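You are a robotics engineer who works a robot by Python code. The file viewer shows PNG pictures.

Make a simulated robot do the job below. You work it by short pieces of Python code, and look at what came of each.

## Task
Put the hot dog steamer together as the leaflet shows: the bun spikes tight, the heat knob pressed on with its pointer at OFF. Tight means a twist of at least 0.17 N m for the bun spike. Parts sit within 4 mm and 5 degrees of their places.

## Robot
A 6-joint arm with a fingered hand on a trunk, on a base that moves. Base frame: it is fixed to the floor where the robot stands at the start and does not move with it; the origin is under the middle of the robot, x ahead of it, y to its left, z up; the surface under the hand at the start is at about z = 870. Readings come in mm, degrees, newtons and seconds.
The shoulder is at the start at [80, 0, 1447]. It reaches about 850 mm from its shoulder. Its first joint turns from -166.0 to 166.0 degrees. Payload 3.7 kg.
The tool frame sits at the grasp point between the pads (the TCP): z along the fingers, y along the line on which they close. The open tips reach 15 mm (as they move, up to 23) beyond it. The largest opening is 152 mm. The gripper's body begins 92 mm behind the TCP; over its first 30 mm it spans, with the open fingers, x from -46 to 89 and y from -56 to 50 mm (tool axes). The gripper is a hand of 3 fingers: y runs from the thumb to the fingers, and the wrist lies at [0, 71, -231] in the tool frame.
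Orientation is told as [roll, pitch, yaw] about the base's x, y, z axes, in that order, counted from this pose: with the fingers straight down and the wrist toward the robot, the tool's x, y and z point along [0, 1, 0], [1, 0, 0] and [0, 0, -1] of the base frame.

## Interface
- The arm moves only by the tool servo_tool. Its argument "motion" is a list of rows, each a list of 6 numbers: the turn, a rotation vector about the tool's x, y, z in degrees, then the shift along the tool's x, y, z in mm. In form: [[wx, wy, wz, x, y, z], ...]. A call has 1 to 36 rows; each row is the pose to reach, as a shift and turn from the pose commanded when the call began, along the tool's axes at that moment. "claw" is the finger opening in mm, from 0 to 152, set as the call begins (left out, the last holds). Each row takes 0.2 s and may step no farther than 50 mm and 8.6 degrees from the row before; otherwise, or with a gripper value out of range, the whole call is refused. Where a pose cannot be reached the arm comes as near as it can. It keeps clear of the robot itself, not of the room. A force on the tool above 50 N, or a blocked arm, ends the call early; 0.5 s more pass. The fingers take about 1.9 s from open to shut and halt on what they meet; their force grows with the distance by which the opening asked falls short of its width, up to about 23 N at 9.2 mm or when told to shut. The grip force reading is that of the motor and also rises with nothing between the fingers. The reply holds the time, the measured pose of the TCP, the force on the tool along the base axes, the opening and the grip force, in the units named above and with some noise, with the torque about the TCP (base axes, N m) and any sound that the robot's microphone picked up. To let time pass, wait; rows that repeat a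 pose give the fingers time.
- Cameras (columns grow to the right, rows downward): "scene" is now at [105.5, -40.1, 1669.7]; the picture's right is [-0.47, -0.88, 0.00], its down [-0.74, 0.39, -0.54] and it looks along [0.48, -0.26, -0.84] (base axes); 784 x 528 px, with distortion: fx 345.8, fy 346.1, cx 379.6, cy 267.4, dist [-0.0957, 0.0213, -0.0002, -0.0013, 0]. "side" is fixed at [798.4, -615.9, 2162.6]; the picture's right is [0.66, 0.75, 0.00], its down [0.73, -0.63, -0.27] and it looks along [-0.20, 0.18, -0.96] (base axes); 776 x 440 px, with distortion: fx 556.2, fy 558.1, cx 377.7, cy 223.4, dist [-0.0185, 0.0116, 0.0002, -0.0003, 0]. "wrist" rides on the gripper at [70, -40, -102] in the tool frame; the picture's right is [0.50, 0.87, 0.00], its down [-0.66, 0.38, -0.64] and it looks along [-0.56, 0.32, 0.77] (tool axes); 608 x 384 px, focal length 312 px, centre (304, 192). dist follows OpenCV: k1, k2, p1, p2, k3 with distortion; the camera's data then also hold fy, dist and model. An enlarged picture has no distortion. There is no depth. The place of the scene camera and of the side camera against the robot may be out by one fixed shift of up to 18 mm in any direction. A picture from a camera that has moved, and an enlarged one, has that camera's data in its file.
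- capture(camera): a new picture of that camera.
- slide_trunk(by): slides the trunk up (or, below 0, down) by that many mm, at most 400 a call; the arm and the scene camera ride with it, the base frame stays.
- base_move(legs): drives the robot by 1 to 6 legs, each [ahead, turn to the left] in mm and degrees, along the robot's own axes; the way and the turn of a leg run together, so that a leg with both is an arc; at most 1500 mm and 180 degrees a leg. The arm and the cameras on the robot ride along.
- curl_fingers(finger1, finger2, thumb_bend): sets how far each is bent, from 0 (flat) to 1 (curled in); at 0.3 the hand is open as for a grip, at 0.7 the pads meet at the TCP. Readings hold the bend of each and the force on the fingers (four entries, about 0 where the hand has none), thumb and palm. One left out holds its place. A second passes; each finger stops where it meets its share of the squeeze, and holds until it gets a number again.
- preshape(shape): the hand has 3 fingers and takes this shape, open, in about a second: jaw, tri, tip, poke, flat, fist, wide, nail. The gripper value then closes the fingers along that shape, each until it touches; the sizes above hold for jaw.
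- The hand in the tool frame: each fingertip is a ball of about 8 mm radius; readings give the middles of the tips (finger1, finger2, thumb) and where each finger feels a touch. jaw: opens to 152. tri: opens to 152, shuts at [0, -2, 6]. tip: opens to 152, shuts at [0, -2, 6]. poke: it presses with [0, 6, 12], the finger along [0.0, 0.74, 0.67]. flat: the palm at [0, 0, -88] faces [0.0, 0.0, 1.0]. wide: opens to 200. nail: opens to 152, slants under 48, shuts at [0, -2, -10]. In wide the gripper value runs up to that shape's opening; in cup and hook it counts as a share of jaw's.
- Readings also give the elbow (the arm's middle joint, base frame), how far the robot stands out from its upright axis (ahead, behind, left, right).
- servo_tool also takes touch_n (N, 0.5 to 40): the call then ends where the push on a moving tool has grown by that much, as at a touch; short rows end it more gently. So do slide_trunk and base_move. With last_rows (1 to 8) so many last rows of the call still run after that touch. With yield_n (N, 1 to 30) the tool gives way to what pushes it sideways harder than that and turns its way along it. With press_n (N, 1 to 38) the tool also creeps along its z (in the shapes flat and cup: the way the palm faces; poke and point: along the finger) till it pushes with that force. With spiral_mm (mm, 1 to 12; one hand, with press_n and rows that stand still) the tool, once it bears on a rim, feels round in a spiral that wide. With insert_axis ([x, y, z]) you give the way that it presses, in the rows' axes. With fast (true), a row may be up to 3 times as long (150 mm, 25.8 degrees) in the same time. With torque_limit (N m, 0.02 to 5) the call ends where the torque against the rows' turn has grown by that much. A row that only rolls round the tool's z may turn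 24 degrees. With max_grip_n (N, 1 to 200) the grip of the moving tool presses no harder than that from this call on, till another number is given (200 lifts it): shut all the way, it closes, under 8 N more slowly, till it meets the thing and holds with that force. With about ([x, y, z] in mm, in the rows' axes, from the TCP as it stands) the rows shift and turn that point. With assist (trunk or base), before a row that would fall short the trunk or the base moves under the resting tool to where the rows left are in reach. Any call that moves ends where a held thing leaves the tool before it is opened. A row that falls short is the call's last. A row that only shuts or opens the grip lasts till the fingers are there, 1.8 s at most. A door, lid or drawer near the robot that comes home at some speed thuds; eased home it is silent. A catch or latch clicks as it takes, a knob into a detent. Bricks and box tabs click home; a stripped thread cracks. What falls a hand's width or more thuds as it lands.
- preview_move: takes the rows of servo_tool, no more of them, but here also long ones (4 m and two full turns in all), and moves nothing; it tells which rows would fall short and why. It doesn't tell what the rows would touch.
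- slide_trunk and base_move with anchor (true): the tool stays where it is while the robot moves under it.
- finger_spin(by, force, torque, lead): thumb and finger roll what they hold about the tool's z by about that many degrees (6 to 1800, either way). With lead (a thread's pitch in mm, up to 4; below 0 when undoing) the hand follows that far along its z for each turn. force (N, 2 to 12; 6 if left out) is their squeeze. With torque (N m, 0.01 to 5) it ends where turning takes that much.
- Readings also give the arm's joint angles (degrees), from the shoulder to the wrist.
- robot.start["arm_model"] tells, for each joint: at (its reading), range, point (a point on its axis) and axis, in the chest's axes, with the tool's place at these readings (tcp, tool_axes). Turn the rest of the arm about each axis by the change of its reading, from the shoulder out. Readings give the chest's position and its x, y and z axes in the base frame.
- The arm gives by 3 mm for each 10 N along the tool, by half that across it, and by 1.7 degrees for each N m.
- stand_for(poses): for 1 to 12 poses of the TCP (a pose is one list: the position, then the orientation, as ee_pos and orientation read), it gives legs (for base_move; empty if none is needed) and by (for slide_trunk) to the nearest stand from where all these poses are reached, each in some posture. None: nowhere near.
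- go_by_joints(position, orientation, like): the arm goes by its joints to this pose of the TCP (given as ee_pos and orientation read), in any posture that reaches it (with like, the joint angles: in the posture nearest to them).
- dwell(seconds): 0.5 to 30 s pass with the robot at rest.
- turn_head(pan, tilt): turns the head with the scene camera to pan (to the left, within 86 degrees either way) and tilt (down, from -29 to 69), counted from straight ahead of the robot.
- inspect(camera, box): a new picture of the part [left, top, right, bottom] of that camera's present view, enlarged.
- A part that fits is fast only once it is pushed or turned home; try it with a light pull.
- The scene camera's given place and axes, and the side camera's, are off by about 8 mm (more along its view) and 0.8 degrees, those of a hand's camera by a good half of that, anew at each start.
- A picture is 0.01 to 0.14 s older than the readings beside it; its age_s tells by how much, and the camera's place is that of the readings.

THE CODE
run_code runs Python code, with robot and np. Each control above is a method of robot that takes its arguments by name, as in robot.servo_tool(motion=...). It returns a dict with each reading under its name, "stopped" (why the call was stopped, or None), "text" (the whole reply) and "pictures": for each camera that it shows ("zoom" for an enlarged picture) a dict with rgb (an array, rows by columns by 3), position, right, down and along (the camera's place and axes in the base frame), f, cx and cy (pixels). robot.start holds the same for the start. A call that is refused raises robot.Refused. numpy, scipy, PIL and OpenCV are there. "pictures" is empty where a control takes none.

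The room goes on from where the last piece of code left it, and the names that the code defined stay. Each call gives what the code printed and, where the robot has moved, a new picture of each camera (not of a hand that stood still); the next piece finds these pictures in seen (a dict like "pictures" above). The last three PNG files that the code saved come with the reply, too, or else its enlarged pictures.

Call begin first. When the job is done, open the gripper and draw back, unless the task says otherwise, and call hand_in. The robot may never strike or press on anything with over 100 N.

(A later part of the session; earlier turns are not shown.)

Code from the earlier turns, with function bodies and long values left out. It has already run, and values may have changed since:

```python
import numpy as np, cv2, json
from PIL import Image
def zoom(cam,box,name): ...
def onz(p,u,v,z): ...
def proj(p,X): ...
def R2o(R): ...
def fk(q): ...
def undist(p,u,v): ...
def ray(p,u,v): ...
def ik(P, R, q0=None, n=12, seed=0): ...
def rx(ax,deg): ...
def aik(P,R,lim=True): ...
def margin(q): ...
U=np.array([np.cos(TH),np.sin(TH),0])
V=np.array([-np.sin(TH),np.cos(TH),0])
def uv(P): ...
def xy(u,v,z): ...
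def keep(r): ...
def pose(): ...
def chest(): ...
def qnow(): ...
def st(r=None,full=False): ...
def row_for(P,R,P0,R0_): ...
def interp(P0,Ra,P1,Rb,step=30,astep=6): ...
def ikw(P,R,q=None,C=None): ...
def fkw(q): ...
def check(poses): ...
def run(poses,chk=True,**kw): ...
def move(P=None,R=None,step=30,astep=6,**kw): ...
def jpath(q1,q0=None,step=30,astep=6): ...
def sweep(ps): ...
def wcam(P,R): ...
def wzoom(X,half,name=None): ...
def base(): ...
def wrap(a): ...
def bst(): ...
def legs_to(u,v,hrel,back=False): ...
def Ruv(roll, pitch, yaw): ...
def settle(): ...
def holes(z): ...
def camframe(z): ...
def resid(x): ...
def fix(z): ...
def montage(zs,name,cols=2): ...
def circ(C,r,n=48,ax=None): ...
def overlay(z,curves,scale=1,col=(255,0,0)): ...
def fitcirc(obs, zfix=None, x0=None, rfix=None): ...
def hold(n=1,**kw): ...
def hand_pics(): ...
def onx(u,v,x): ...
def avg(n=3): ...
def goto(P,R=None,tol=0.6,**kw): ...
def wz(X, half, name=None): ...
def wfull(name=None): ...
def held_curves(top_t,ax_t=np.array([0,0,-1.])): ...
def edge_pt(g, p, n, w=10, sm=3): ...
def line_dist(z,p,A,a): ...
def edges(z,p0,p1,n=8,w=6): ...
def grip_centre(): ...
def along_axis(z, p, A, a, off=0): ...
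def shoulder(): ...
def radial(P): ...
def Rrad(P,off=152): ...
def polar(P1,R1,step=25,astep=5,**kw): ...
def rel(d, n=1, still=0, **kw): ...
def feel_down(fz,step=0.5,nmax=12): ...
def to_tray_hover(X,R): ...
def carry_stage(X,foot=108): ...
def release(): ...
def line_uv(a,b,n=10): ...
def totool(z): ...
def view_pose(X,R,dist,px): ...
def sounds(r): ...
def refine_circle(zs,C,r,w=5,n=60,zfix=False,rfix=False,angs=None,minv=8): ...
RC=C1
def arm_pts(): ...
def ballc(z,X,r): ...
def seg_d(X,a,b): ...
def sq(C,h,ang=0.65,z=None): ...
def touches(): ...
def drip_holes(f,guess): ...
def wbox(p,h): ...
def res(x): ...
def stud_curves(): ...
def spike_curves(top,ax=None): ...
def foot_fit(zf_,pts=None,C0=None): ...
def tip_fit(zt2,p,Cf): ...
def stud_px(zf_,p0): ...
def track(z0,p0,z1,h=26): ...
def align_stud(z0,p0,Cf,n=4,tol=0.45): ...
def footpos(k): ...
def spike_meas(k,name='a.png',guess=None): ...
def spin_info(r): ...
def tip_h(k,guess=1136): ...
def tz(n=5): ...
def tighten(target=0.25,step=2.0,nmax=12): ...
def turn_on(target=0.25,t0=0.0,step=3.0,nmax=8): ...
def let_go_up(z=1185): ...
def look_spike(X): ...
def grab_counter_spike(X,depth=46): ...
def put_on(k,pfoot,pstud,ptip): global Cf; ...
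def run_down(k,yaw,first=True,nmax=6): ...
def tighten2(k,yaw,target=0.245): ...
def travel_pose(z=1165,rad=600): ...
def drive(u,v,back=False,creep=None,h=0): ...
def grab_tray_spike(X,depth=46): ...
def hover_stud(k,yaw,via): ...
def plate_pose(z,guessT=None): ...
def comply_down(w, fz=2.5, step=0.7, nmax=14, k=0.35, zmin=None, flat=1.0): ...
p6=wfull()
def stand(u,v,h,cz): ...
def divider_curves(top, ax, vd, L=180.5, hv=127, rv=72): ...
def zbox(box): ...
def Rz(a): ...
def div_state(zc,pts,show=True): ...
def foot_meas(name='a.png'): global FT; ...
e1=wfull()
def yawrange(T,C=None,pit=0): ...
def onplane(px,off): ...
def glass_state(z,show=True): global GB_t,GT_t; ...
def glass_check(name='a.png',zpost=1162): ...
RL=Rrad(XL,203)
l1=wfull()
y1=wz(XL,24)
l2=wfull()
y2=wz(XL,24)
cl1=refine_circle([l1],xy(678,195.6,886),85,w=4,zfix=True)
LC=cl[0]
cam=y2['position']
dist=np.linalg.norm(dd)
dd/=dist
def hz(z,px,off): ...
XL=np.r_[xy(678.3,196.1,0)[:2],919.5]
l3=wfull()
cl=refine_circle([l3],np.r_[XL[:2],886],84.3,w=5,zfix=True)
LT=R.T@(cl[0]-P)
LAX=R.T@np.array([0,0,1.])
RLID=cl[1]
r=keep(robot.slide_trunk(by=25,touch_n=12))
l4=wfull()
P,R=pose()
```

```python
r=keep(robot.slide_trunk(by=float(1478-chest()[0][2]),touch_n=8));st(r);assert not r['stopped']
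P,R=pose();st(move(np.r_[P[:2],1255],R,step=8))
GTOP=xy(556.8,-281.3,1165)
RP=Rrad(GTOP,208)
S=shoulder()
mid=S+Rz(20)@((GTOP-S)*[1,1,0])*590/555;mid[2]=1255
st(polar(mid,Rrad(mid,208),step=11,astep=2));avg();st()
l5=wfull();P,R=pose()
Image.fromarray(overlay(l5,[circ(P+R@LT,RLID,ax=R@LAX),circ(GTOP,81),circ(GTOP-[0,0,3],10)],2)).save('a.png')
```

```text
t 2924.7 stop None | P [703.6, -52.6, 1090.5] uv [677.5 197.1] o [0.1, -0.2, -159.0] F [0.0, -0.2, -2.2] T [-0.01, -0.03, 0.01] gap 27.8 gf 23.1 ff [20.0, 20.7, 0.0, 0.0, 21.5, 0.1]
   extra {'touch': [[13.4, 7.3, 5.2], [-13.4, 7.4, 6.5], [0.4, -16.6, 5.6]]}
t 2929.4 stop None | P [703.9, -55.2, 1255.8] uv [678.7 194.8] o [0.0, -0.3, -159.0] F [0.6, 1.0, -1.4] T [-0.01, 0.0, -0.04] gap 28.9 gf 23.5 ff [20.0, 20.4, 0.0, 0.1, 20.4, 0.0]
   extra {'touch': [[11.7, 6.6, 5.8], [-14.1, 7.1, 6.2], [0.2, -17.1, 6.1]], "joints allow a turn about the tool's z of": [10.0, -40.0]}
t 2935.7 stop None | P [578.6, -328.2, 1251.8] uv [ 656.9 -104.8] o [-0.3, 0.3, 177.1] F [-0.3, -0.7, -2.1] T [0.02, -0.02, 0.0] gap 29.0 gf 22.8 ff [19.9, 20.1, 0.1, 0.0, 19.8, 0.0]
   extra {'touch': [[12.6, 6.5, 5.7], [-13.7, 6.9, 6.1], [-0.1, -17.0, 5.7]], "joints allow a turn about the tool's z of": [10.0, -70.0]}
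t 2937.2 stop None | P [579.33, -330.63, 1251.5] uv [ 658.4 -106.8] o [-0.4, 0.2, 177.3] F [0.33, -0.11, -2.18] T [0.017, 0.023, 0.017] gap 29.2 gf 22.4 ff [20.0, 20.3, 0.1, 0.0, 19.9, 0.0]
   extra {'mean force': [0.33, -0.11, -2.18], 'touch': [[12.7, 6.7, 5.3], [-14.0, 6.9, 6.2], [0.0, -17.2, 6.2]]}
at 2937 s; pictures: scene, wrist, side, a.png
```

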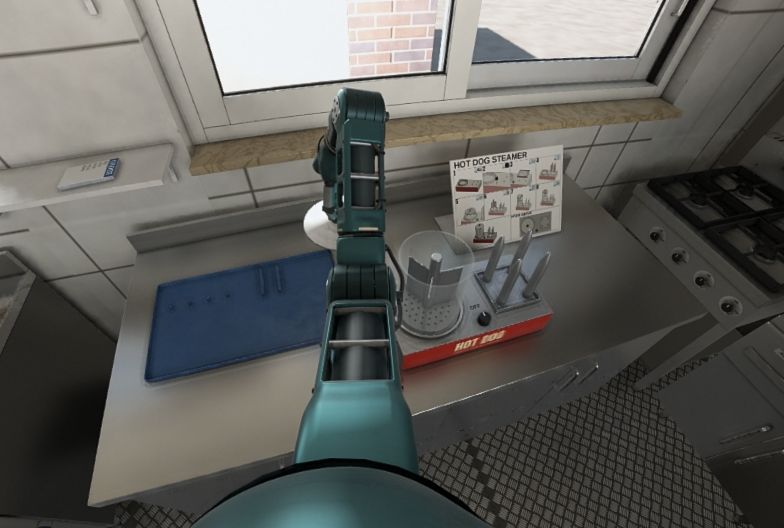

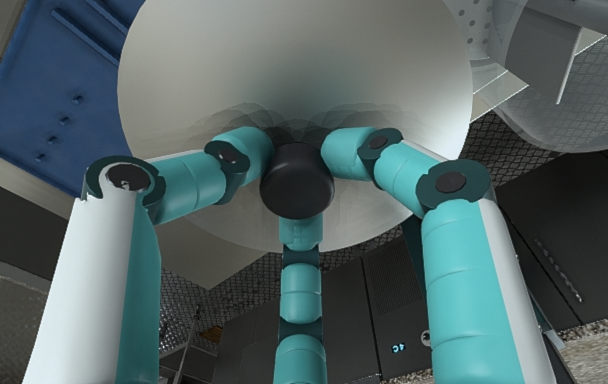

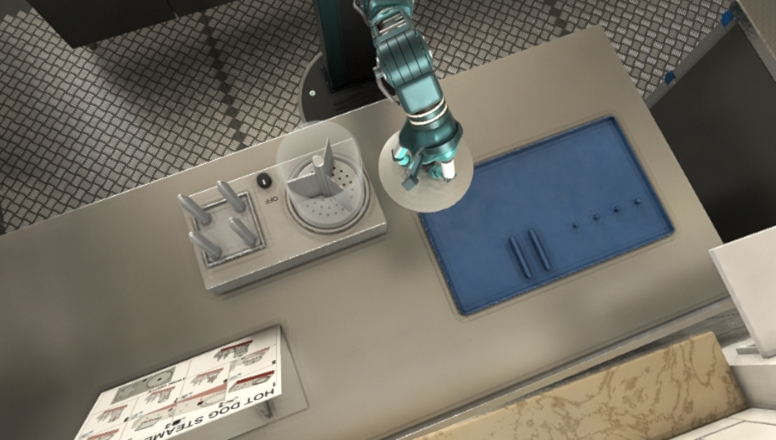

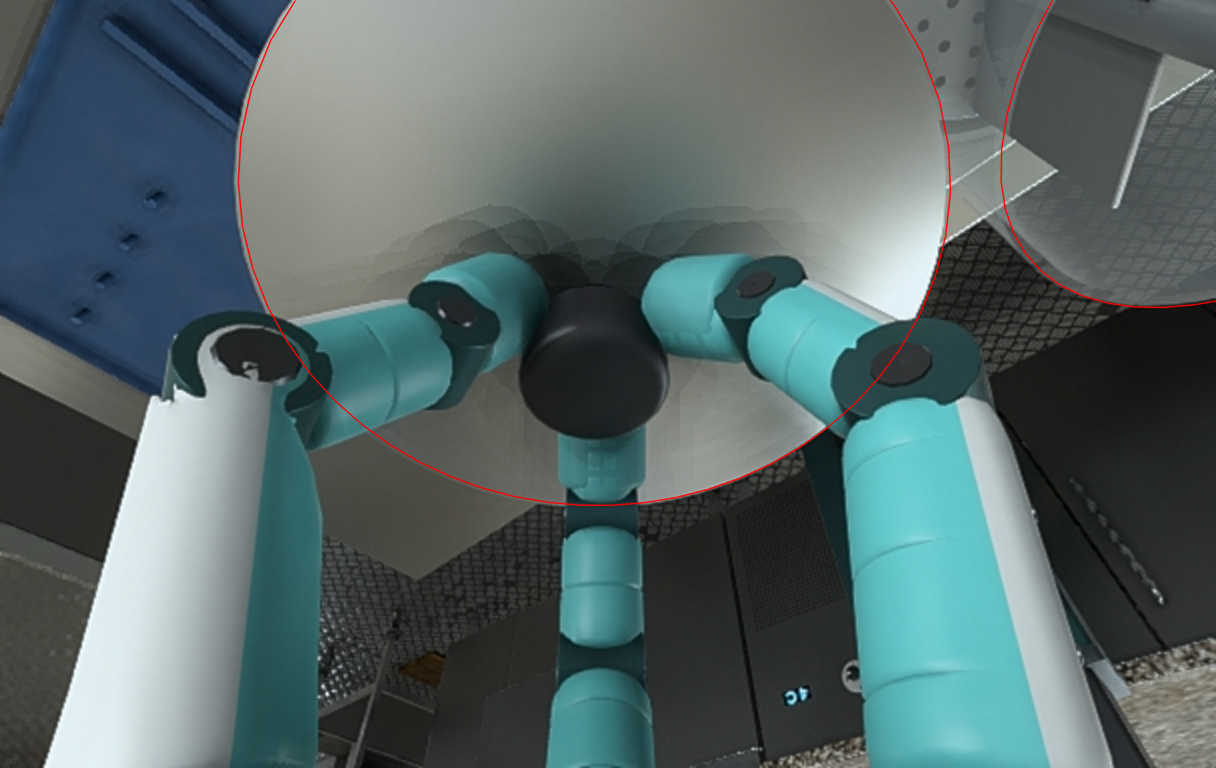

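```python
RP=Rrad(GTOP,210)
right=RP@np.array([0.5,0.866,0])
Pq=GTOP-right*105;Pq[2]=1248
print(ikw(Pq,RP),ikw(np.r_[GTOP[:2],1248],RP))
st(move(Pq,RP,step=7,astep=2));avg();st()
l6=wfull();P,R=pose()
cg=refine_circle([l6],GTOP,80.8,w=4,zfix=True,rfix=True,minv=3);print('glass',uv(cg[0]),cg[1:])
zp=wz(GTOP-[0,0,3],18);pt=refine_circle([zp],GTOP-[0,0,3],10,w=20,zfix=True,rfix=True,minv=4);print('post',uv(pt[0]),pt[1:])
cl=refine_circle([l6],P+R@LT,RLID,w=4,zfix=True,rfix=True);print('lid',R.T@(cl[0]-P),cl[1:])
Image.fromarray(overlay(l6,[circ(cl[0],RLID),circ(cg[0],80.8),circ(pt[0],10)],2)).save('a.png')
```

```text
[ 23.67  62.3   64.67  15.27 -89.53 160.88] [  33.58   53.91   85.09   21.73 -103.2   157.79]
t 2941.5 stop None | P [524.0, -441.1, 1250.7] uv [ 645.3 -229.7] o [0.1, 0.2, 159.1] F [0.2, -0.3, -2.3] T [-0.01, 0.02, 0.02] gap 29.2 gf 23.3 ff [20.2, 20.1, 0.0, 0.0, 19.4, 0.0]
   extra {'touch': [[11.7, 6.7, 5.7], [-14.2, 7.0, 5.3], [-0.5, -17.2, 6.1]], "joints allow a turn about the tool's z of": [10.0, -60.0]}
t 2943.0 stop None | P [524.07, -441.07, 1250.63] uv [ 645.3 -229.6] o [0.1, 0.2, 159.1] F [0.12, -0.14, -2.23] T [-0.003, 0.013, -0.023] gap 29.2 gf 22.9 ff [20.4, 20.2, 0.1, 0.1, 19.6, 0.0]
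   extra {'mean force': [0.12, -0.14, -2.23], 'touch': [[11.3, 6.7, 5.8], [-14.0, 6.3, 6.1], [-0.1, -17.3, 5.9]]}
glass [ 555.4 -281.6 1165. ] (80.8, 0.35297624273506045, 24)
post [ 558.09 -280.39 1162.  ] (10, 0.23342162790202536, 10)
lid [-1.4  -0.86 34.2 ] (np.float64(85.40199951835666), 0.15124728357027095, 39)
at 2943 s; pictures: scene, wrist, side, a.png
```

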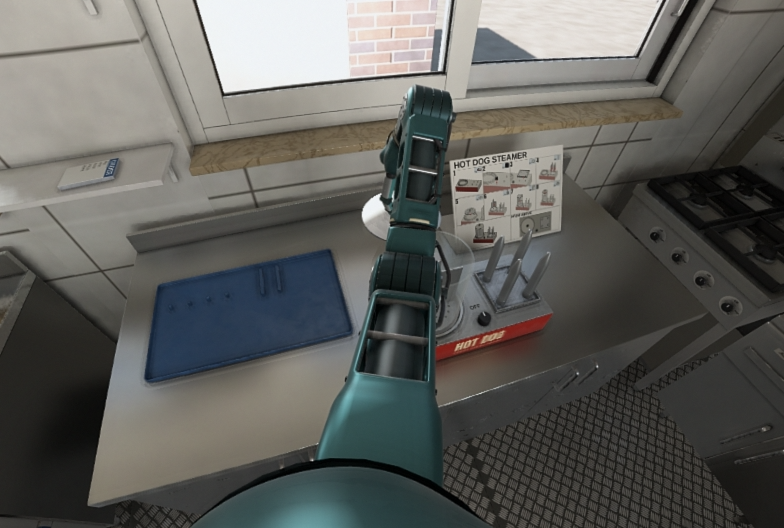

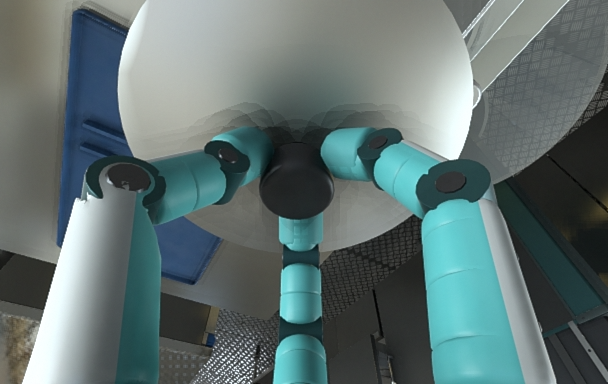

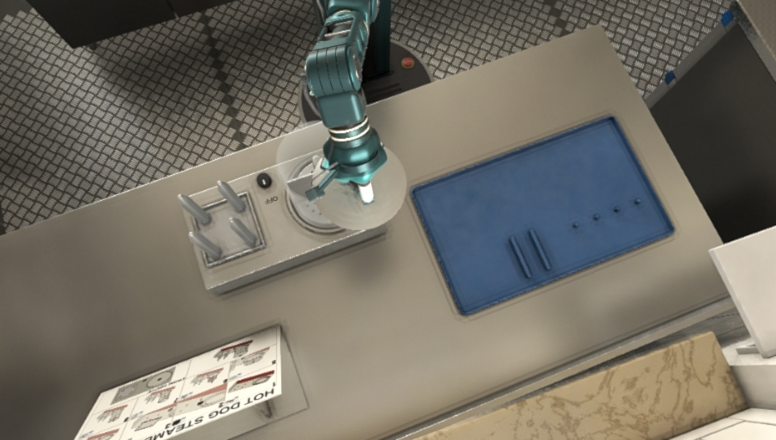

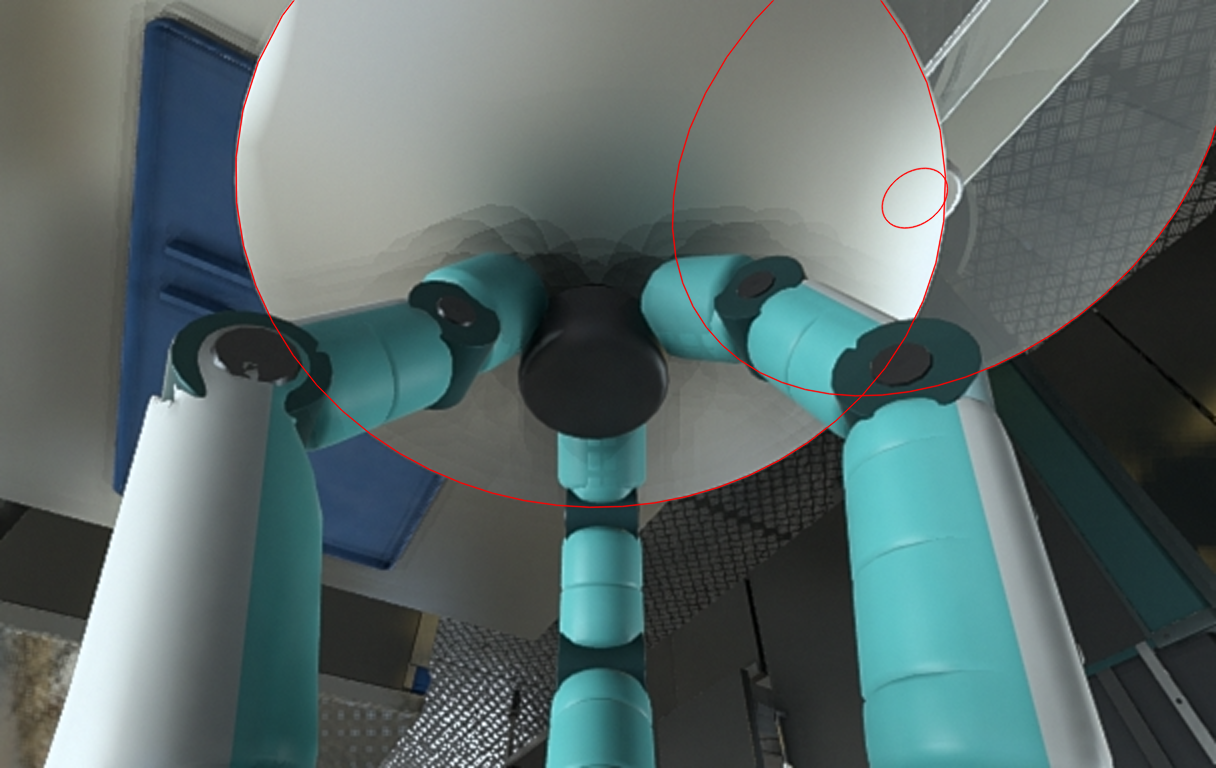

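```python
LT=R.T@(cl[0]-P)
GT=xy(556.3,-281.5,1165)
Pt=GT-RP@LT;Pt[2]=1236
st(move(Pt+[0,0,8],RP,step=7));st(goto(Pt,RP,step=3,tol=0.7))
r=keep(robot.slide_trunk(by=-21,touch_n=1.5));avg(2);st(r);st();P,R=pose();print('lid',uv(P+R@LT))
print(comply_down(2.15,fz=4.0,step=1.2,zmin=1195,nmax=24))
P,R=pose();print('lid',uv(P+R@LT))
l7=wfull()
Image.fromarray(overlay(l7,[circ(P+R@LT,RLID,ax=R@LAX)],2)).save('a.png')
```

```text
t 2946.5 stop None | P [421.6, -458.3, 1244.3] uv [ 555.4 -281.6] o [0.0, 0.0, 159.3] F [0.0, 0.0, -1.4] T [-0.01, -0.02, 0.02] gap 29.2 gf 23.2 ff [20.2, 20.4, 0.1, 0.1, 19.5, 0.0]
   extra {'touch': [[11.9, 7.0, 6.2], [-14.2, 6.8, 6.2], [-0.2, -16.0, 6.6]], "joints allow a turn about the tool's z of": [20.0, -40.0]}
t 2953.6 stop None | P [422.0, -461.1, 1236.2] uv [ 556.8 -284.1] o [0.0, 0.0, 159.3] F [-0.02, 0.03, -2.24] T [0.0, 0.01, 0.01] gap 29.3 gf 23.6 ff [20.0, 19.5, 0.0, 0.1, 19.9, 0.0]
   extra {'mean force': [-0.02, 0.03, -2.24], 'touch': [[11.9, 7.8, 6.3], [-13.2, 6.9, 6.9], [-0.4, -16.9, 5.9]]}
t 2955.7 stop None | P [421.3, -461.0, 1216.8] uv [ 556.1 -284.3] o [0.0, 0.0, 159.3] F [-0.8, 0.1, -1.3] T [0.03, 0.01, -0.01] gap 29.3 gf 23.1 ff [20.0, 19.5, 0.0, 0.0, 19.9, 0.0]
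   extra {'touch': [[11.5, 6.6, 6.2], [-14.1, 7.0, 5.9], [0.2, -17.1, 5.8]]}
t 2956.7 stop None | P [421.3, -461.0, 1216.7] uv [ 556.1 -284.3] o [0.0, 0.0, 159.3] F [-0.15, -0.12, -2.22] T [0.005, 0.005, -0.005] gap 29.3 gf 23.3 ff [20.0, 19.4, 0.1, 0.1, 20.0, 0.1]
   extra {'mean force': [-0.15, -0.12, -2.22], 'touch': [[11.0, 6.5, 6.2], [-14.7, 6.7, 6.3], [0.2, -16.7, 5.5]]}
lid [ 556.93 -282.87 1182.5 ]
  uvz [ 554.9 -283.7 1214.4] [0.12, -0.14, -2.17] [0.015, 0.02, 0.015]
  uvz [ 555.5 -284.4 1214.2] [0.12, -0.1, -2.02] [0.02, 0.0, 0.01]
  uvz [ 556.1 -284.5 1213.4] [-0.43, 0.22, -2.11] [0.015, -0.02, -0.005]
  uvz [ 554.9 -285.1 1209.2] [-0.3, 0.03, -2.26] [0.0, 0.025, 0.0]
  uvz [ 555.8 -283.6 1210.4] [0.06, 0.5, -1.66] [-0.02, -0.005, 0.005]
  uvz [ 555.8 -284.9 1209. ] [0.58, 0.62, -1.27] [-0.03, 0.02, 0.005]
  uvz [ 555.8 -283.2 1206.5] [1.04, 1.32, -0.62] [-0.095, 0.005, 0.055]
  uvz [ 555.8 -283.4 1205.4] [0.89, 1.74, -0.45] [-0.05, 0.01, 0.03]
  uvz [ 555.5 -283.3 1204. ] [0.14, -0.02, -2.02] [0.015, 0.005, -0.005]
  uvz [ 554.3 -283.1 1204. ] [-0.01, 0.56, -2.0] [0.0, -0.015, 0.02]
  uvz [ 557.2 -283.4 1201.1] [-0.08, 0.8, -2.16] [0.025, 0.01, 0.025]
  uvz [ 556.1 -281.5 1200.4] [0.06, 0.14, -2.46] [-0.005, 0.01, -0.01]
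  uvz [ 555.5 -282.1 1200.2] [0.06, -0.2, -1.92] [-0.025, 0.015, -0.015]
  uvz [ 555.1 -282.2 1199.8] [-0.36, 0.42, 0.12] [-0.03, 0.01, 0.0]
  uvz [ 555.1 -282.2 1199.7] [0.1, -0.1, 2.6] [-0.02, 0.01, 0.0]
True
lid [ 555.94 -280.84 1165.5 ]
at 2983 s; pictures: scene, wrist, side, a.png
```

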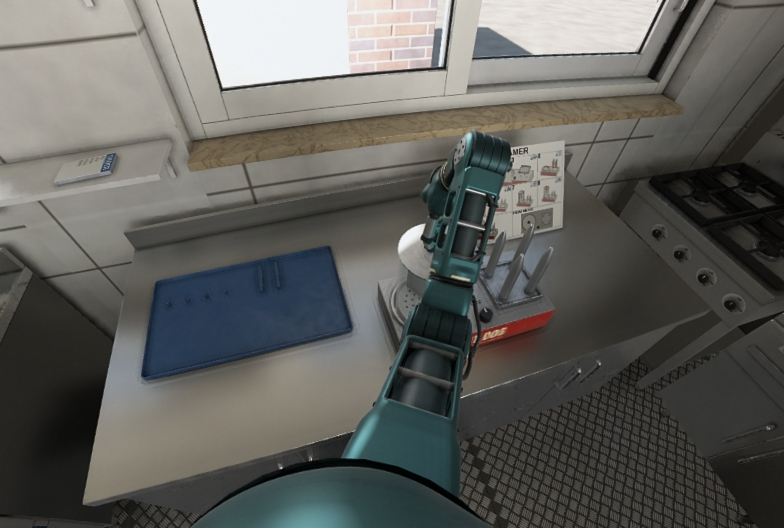

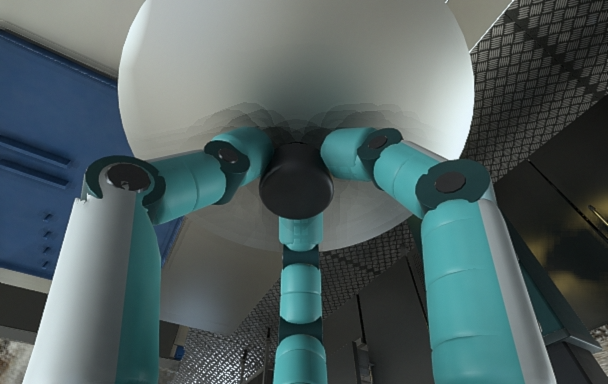

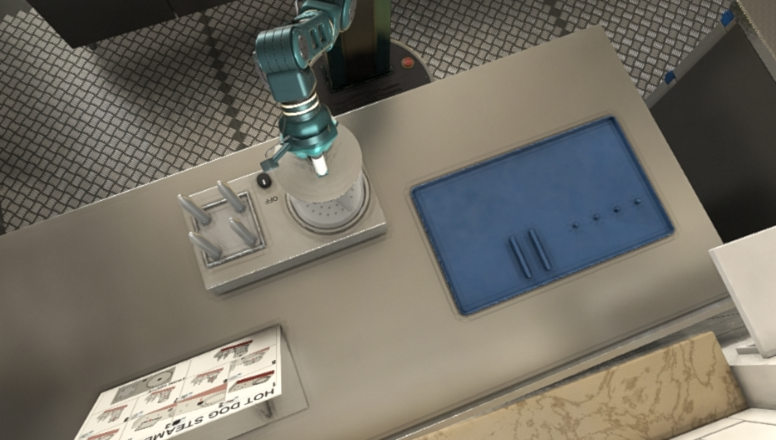

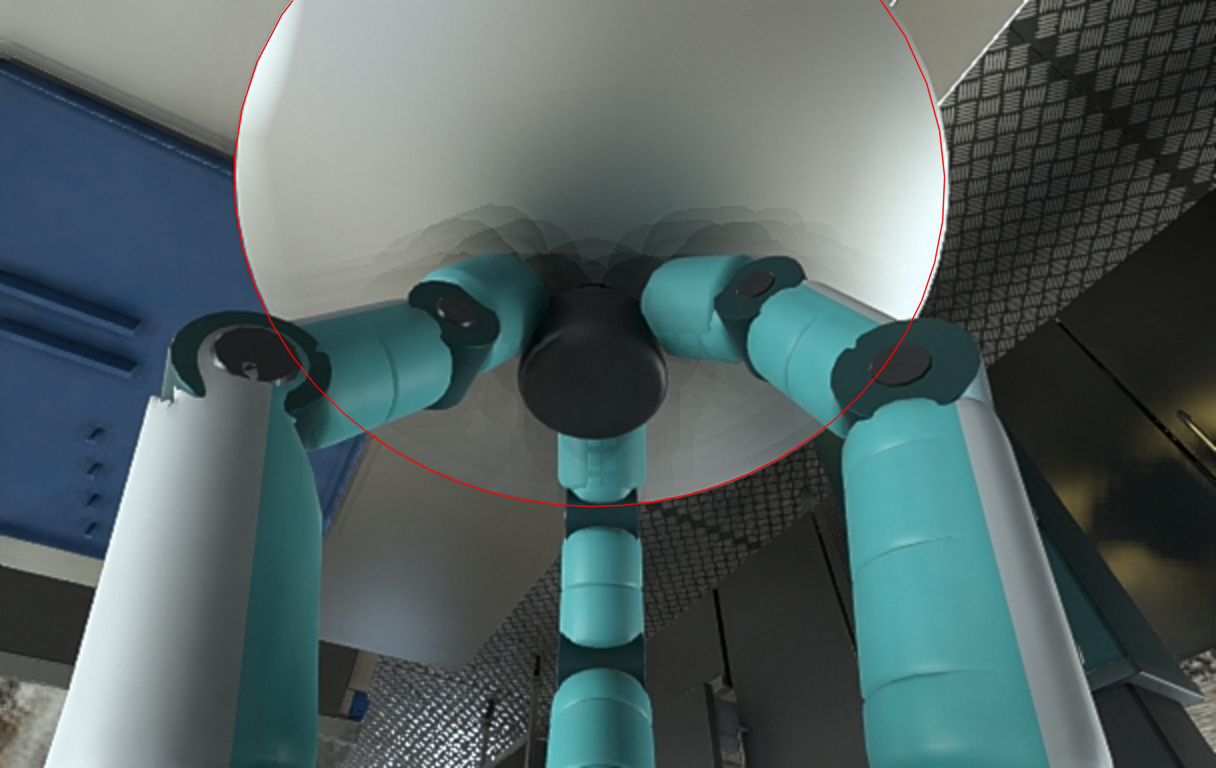

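```python
hold(3,claw=0,max_grip_n=3);hold(3,claw=40);hold(3,claw=56);avg(2);st()
r=keep(robot.slide_trunk(by=float(1478-chest()[0][2]),touch_n=2));st(r);assert not r['stopped']
P,R=pose();r=move(np.r_[P[:2],1290],step=8,touch_n=3);st(r);avg()
l8=wfull()
cl=refine_circle([l8],xy(556,-281,1165.5),84.6,w=5,zfix=True);print('lid',uv(cl[0]),cl[1:])
Image.fromarray(overlay(l8,[circ(cl[0],cl[1]),circ(cl[0]+[0,0,35],16)],2)).save('a.png')
```

```text
t 2987.9 stop None | P [421.3, -458.9, 1200.0] uv [ 555.3 -282.3] o [0.0, 0.0, 159.3] F [0.19, 0.08, -0.08] T [0.005, -0.005, 0.01] gap 54.8 gf 0.0 ff [0.0, 0.0, 0.0, 0.0, 0.0, 0.0]
   extra {'mean force': [0.19, 0.08, -0.08]}
t 2989.4 stop None | P [422.0, -458.9, 1214.2] uv [ 556.  -282.1] o [0.0, 0.0, 159.3] F [1.2, -0.3, 0.3] T [0.01, -0.01, 0.02] gap 54.8 gf 0.2 ff [0.1, 0.1, 0.0, 0.1, 0.0, 0.0]
t 2992.8 stop None | P [423.6, -458.4, 1292.8] uv [ 557.3 -281. ] o [0.0, 0.0, 159.3] F [0.3, -0.2, -0.1] T [-0.01, -0.01, 0.01] gap 54.9 gf 0.0 ff [0.0, 0.0, 0.1, 0.0, 0.0, 0.0]
   extra {"joints allow a turn about the tool's z of": [10.0, -30.0]}
lid [ 557.04 -281.43 1165.5 ] (np.float64(85.20743490780367), 0.11586710090964658, 32)
at 2994 s; pictures: scene, wrist, side, a.png
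```

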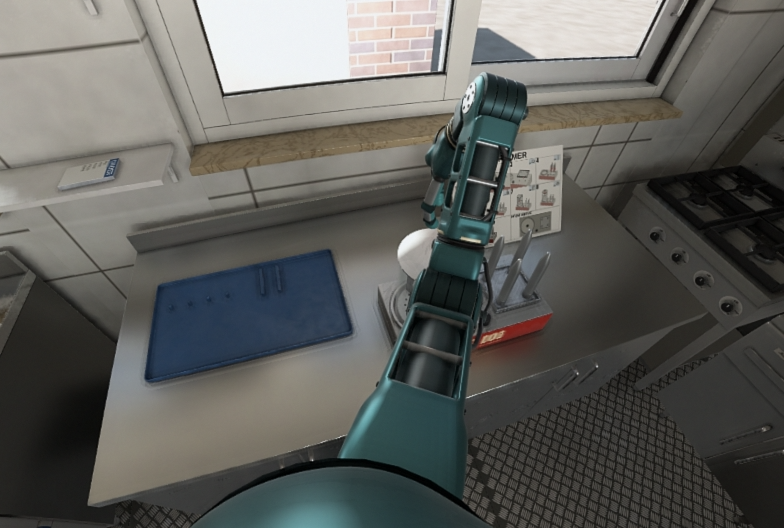

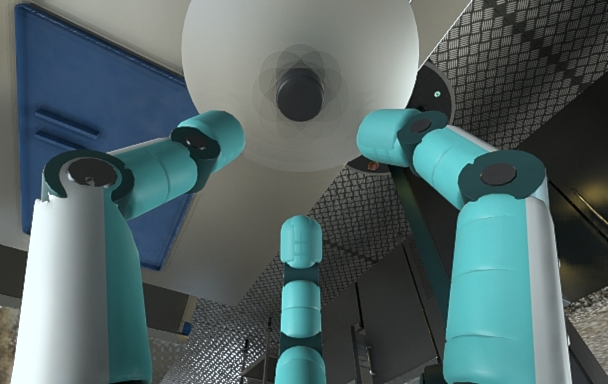

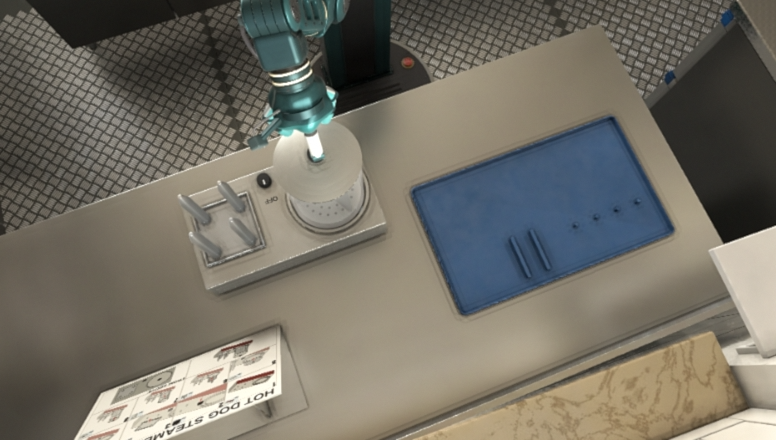

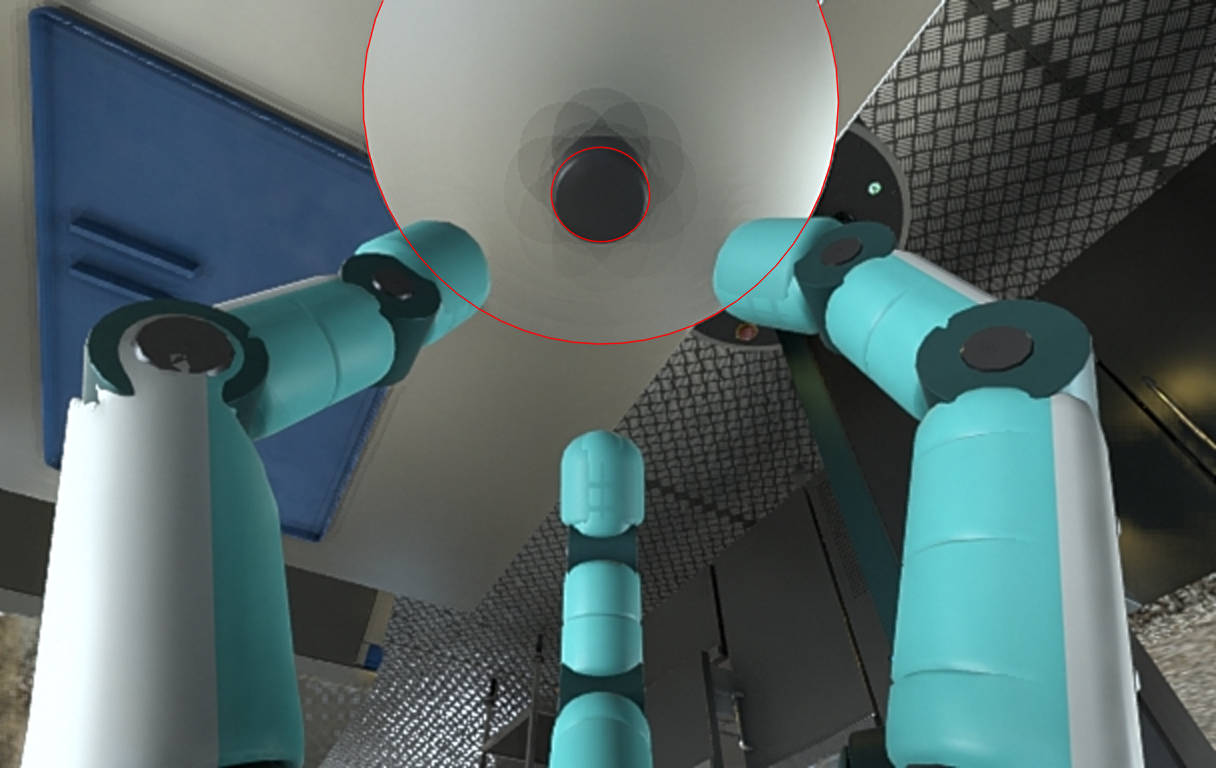

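```python
S=shoulder();T=S+U*560+V*170;T[2]=1290
st(polar(T,Rrad(T,205)))
hold(8,claw=152);robot.dwell(seconds=5);avg();st()
s=robot.capture(camera='scene')['pictures']['scene'];p=proj(s,xy(555,-380,1020));print(p)
za=zoom('scene',[int(p[0]-125),int(p[1]-84),int(p[0]+125),int(p[1]+84)],'a.png')
s=robot.capture(camera='side')['pictures']['side'];p=proj(s,xy(555,-380,1020));print(p)
zs=zoom('side',[int(p[0]-160),int(p[1]-91),int(p[0]+160),int(p[1]+91)],'b.png')
p=proj(s,xy(500,-406,975))
zk=zoom('side',[int(p[0]-64),int(p[1]-36),int(p[0]+64),int(p[1]+36)],'c.png')
```

```text
t 2998.9 stop None | P [655.2, -67.8, 1288.7] uv [637.5 165.9] o [0.0, 0.0, -158.7] F [-0.3, -0.7, -0.6] T [0.01, -0.01, -0.01] gap 54.9 gf 0.0 ff [0.1, 0.1, 0.1, 0.0, 0.1, 0.1]
   extra {"joints allow a turn about the tool's z of": [10.0, -80.0]}
t 3008.3 stop None | P [655.1, -68.1, 1288.6] uv [637.5 165.6] o [-0.1, 0.0, -158.7] F [-0.19, -0.2, 0.15] T [0.0, -0.017, 0.0] gap 151.3 gf 0.1 ff [0.1, 0.1, 0.1, 0.0, 0.0, 0.0]
   extra {'mean force': [-0.19, -0.2, 0.15]}
[468.04 286.9 ]
[274.76 208.  ]
at 3008 s; pictures: scene, wrist, side, a.png, b.png, c.png
```

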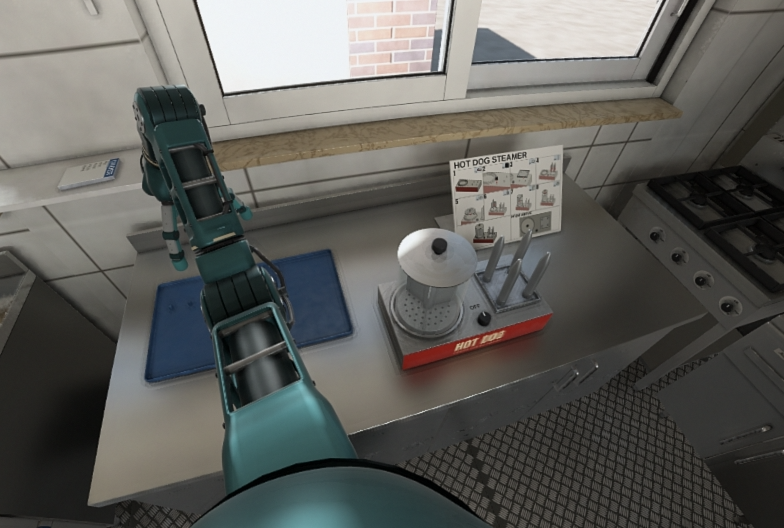

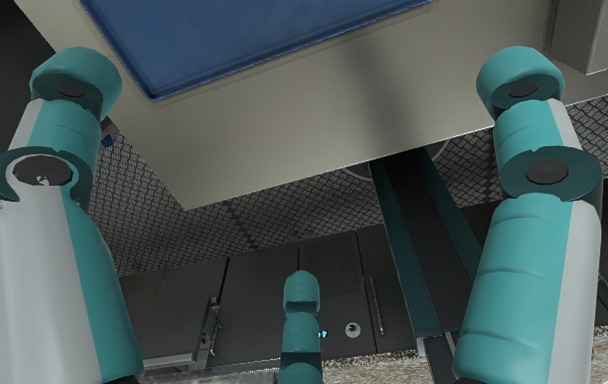

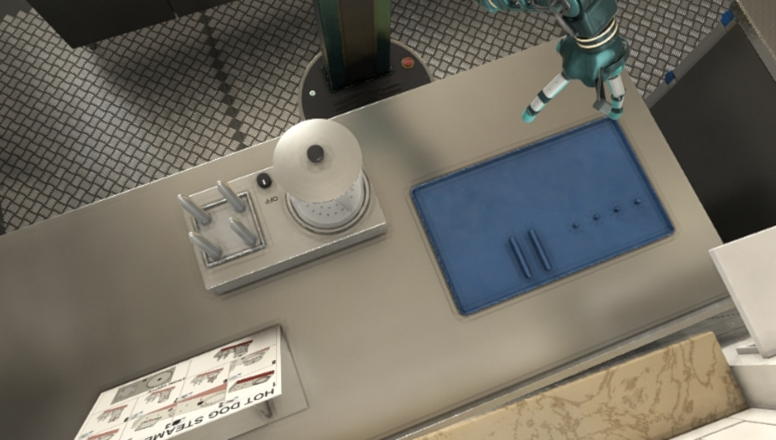

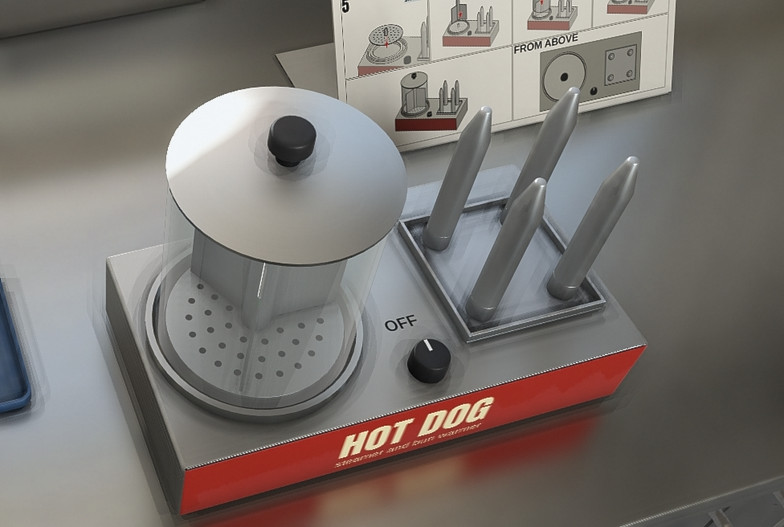

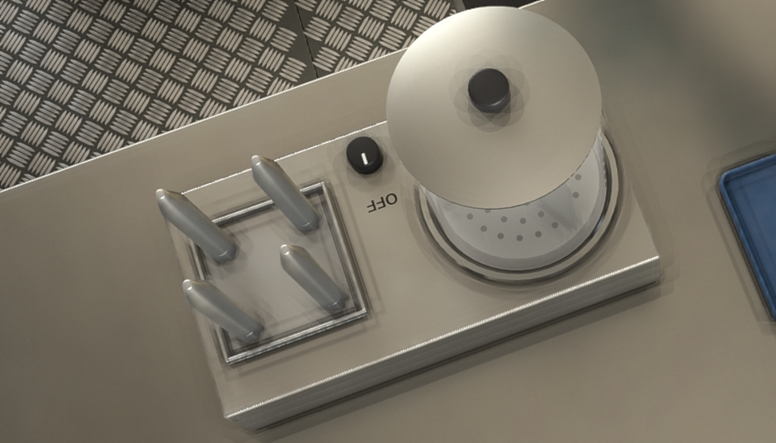

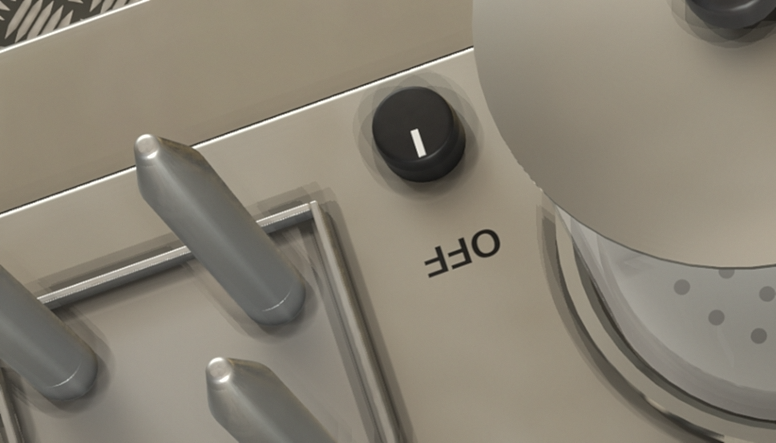

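```python
def pointer_angle(z,box,zz=984.5,thr=190):
    im=z['rgb'].astype(float).mean(2);x0,y0,x1,y1=box
    sub=im[y0:y1,x0:x1];t=(sub.max()+np.median(sub))/2
    ys,xs=np.nonzero(sub>t)
    W=np.array([uv(onz(z,x+x0+0.5,y+y0+0.5,zz))[:2] for x,y in zip(xs,ys)])
    c=W.mean(0);w,v=np.linalg.eigh(np.cov((W-c).T));d=v[:,1]*np.sign(v[0,1])
    return np.degrees(np.arctan2(d[1],d[0])).round(1),c.round(1),len(W)
print('side',pointer_angle(zk,(400,118,436,166)))
a=uv(onz(zk,0,213,962.7));b=uv(onz(zk,470,48,962.7));d=b-a;print('front edge',np.degrees(np.arctan2(d[1],d[0]))-90)
print('scene',pointer_angle(za,(420,336,438,356)))
print('wrist p6',pointer_angle(p6,(538,62,558,91)),'wrist e1',pointer_angle(e1,(429,36,444,56)))
a=uv(onz(za,186,468,962.7));b=uv(onz(za,645,344,962.7));d=a-b;print('front edge scene',np.degrees(np.arctan2(d[1],d[0]))-90)
```

```text
side (np.float64(-0.6), array([ 475.5, -386.9]), 201)
front edge 0.3167582255383934
scene (np.float64(-0.2), array([ 489. , -402.5]), 36)
wrist p6 (np.float64(-0.4), array([ 489.7, -408. ]), 94) wrist e1 (np.float64(-0.9), array([ 491.8, -407.7]), 33)
front edge scene 0.20702942314798634
at 3008 s; pictures: none, as the robot has not moved
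```

Request:
hand_in()

```text
Handed in.
```

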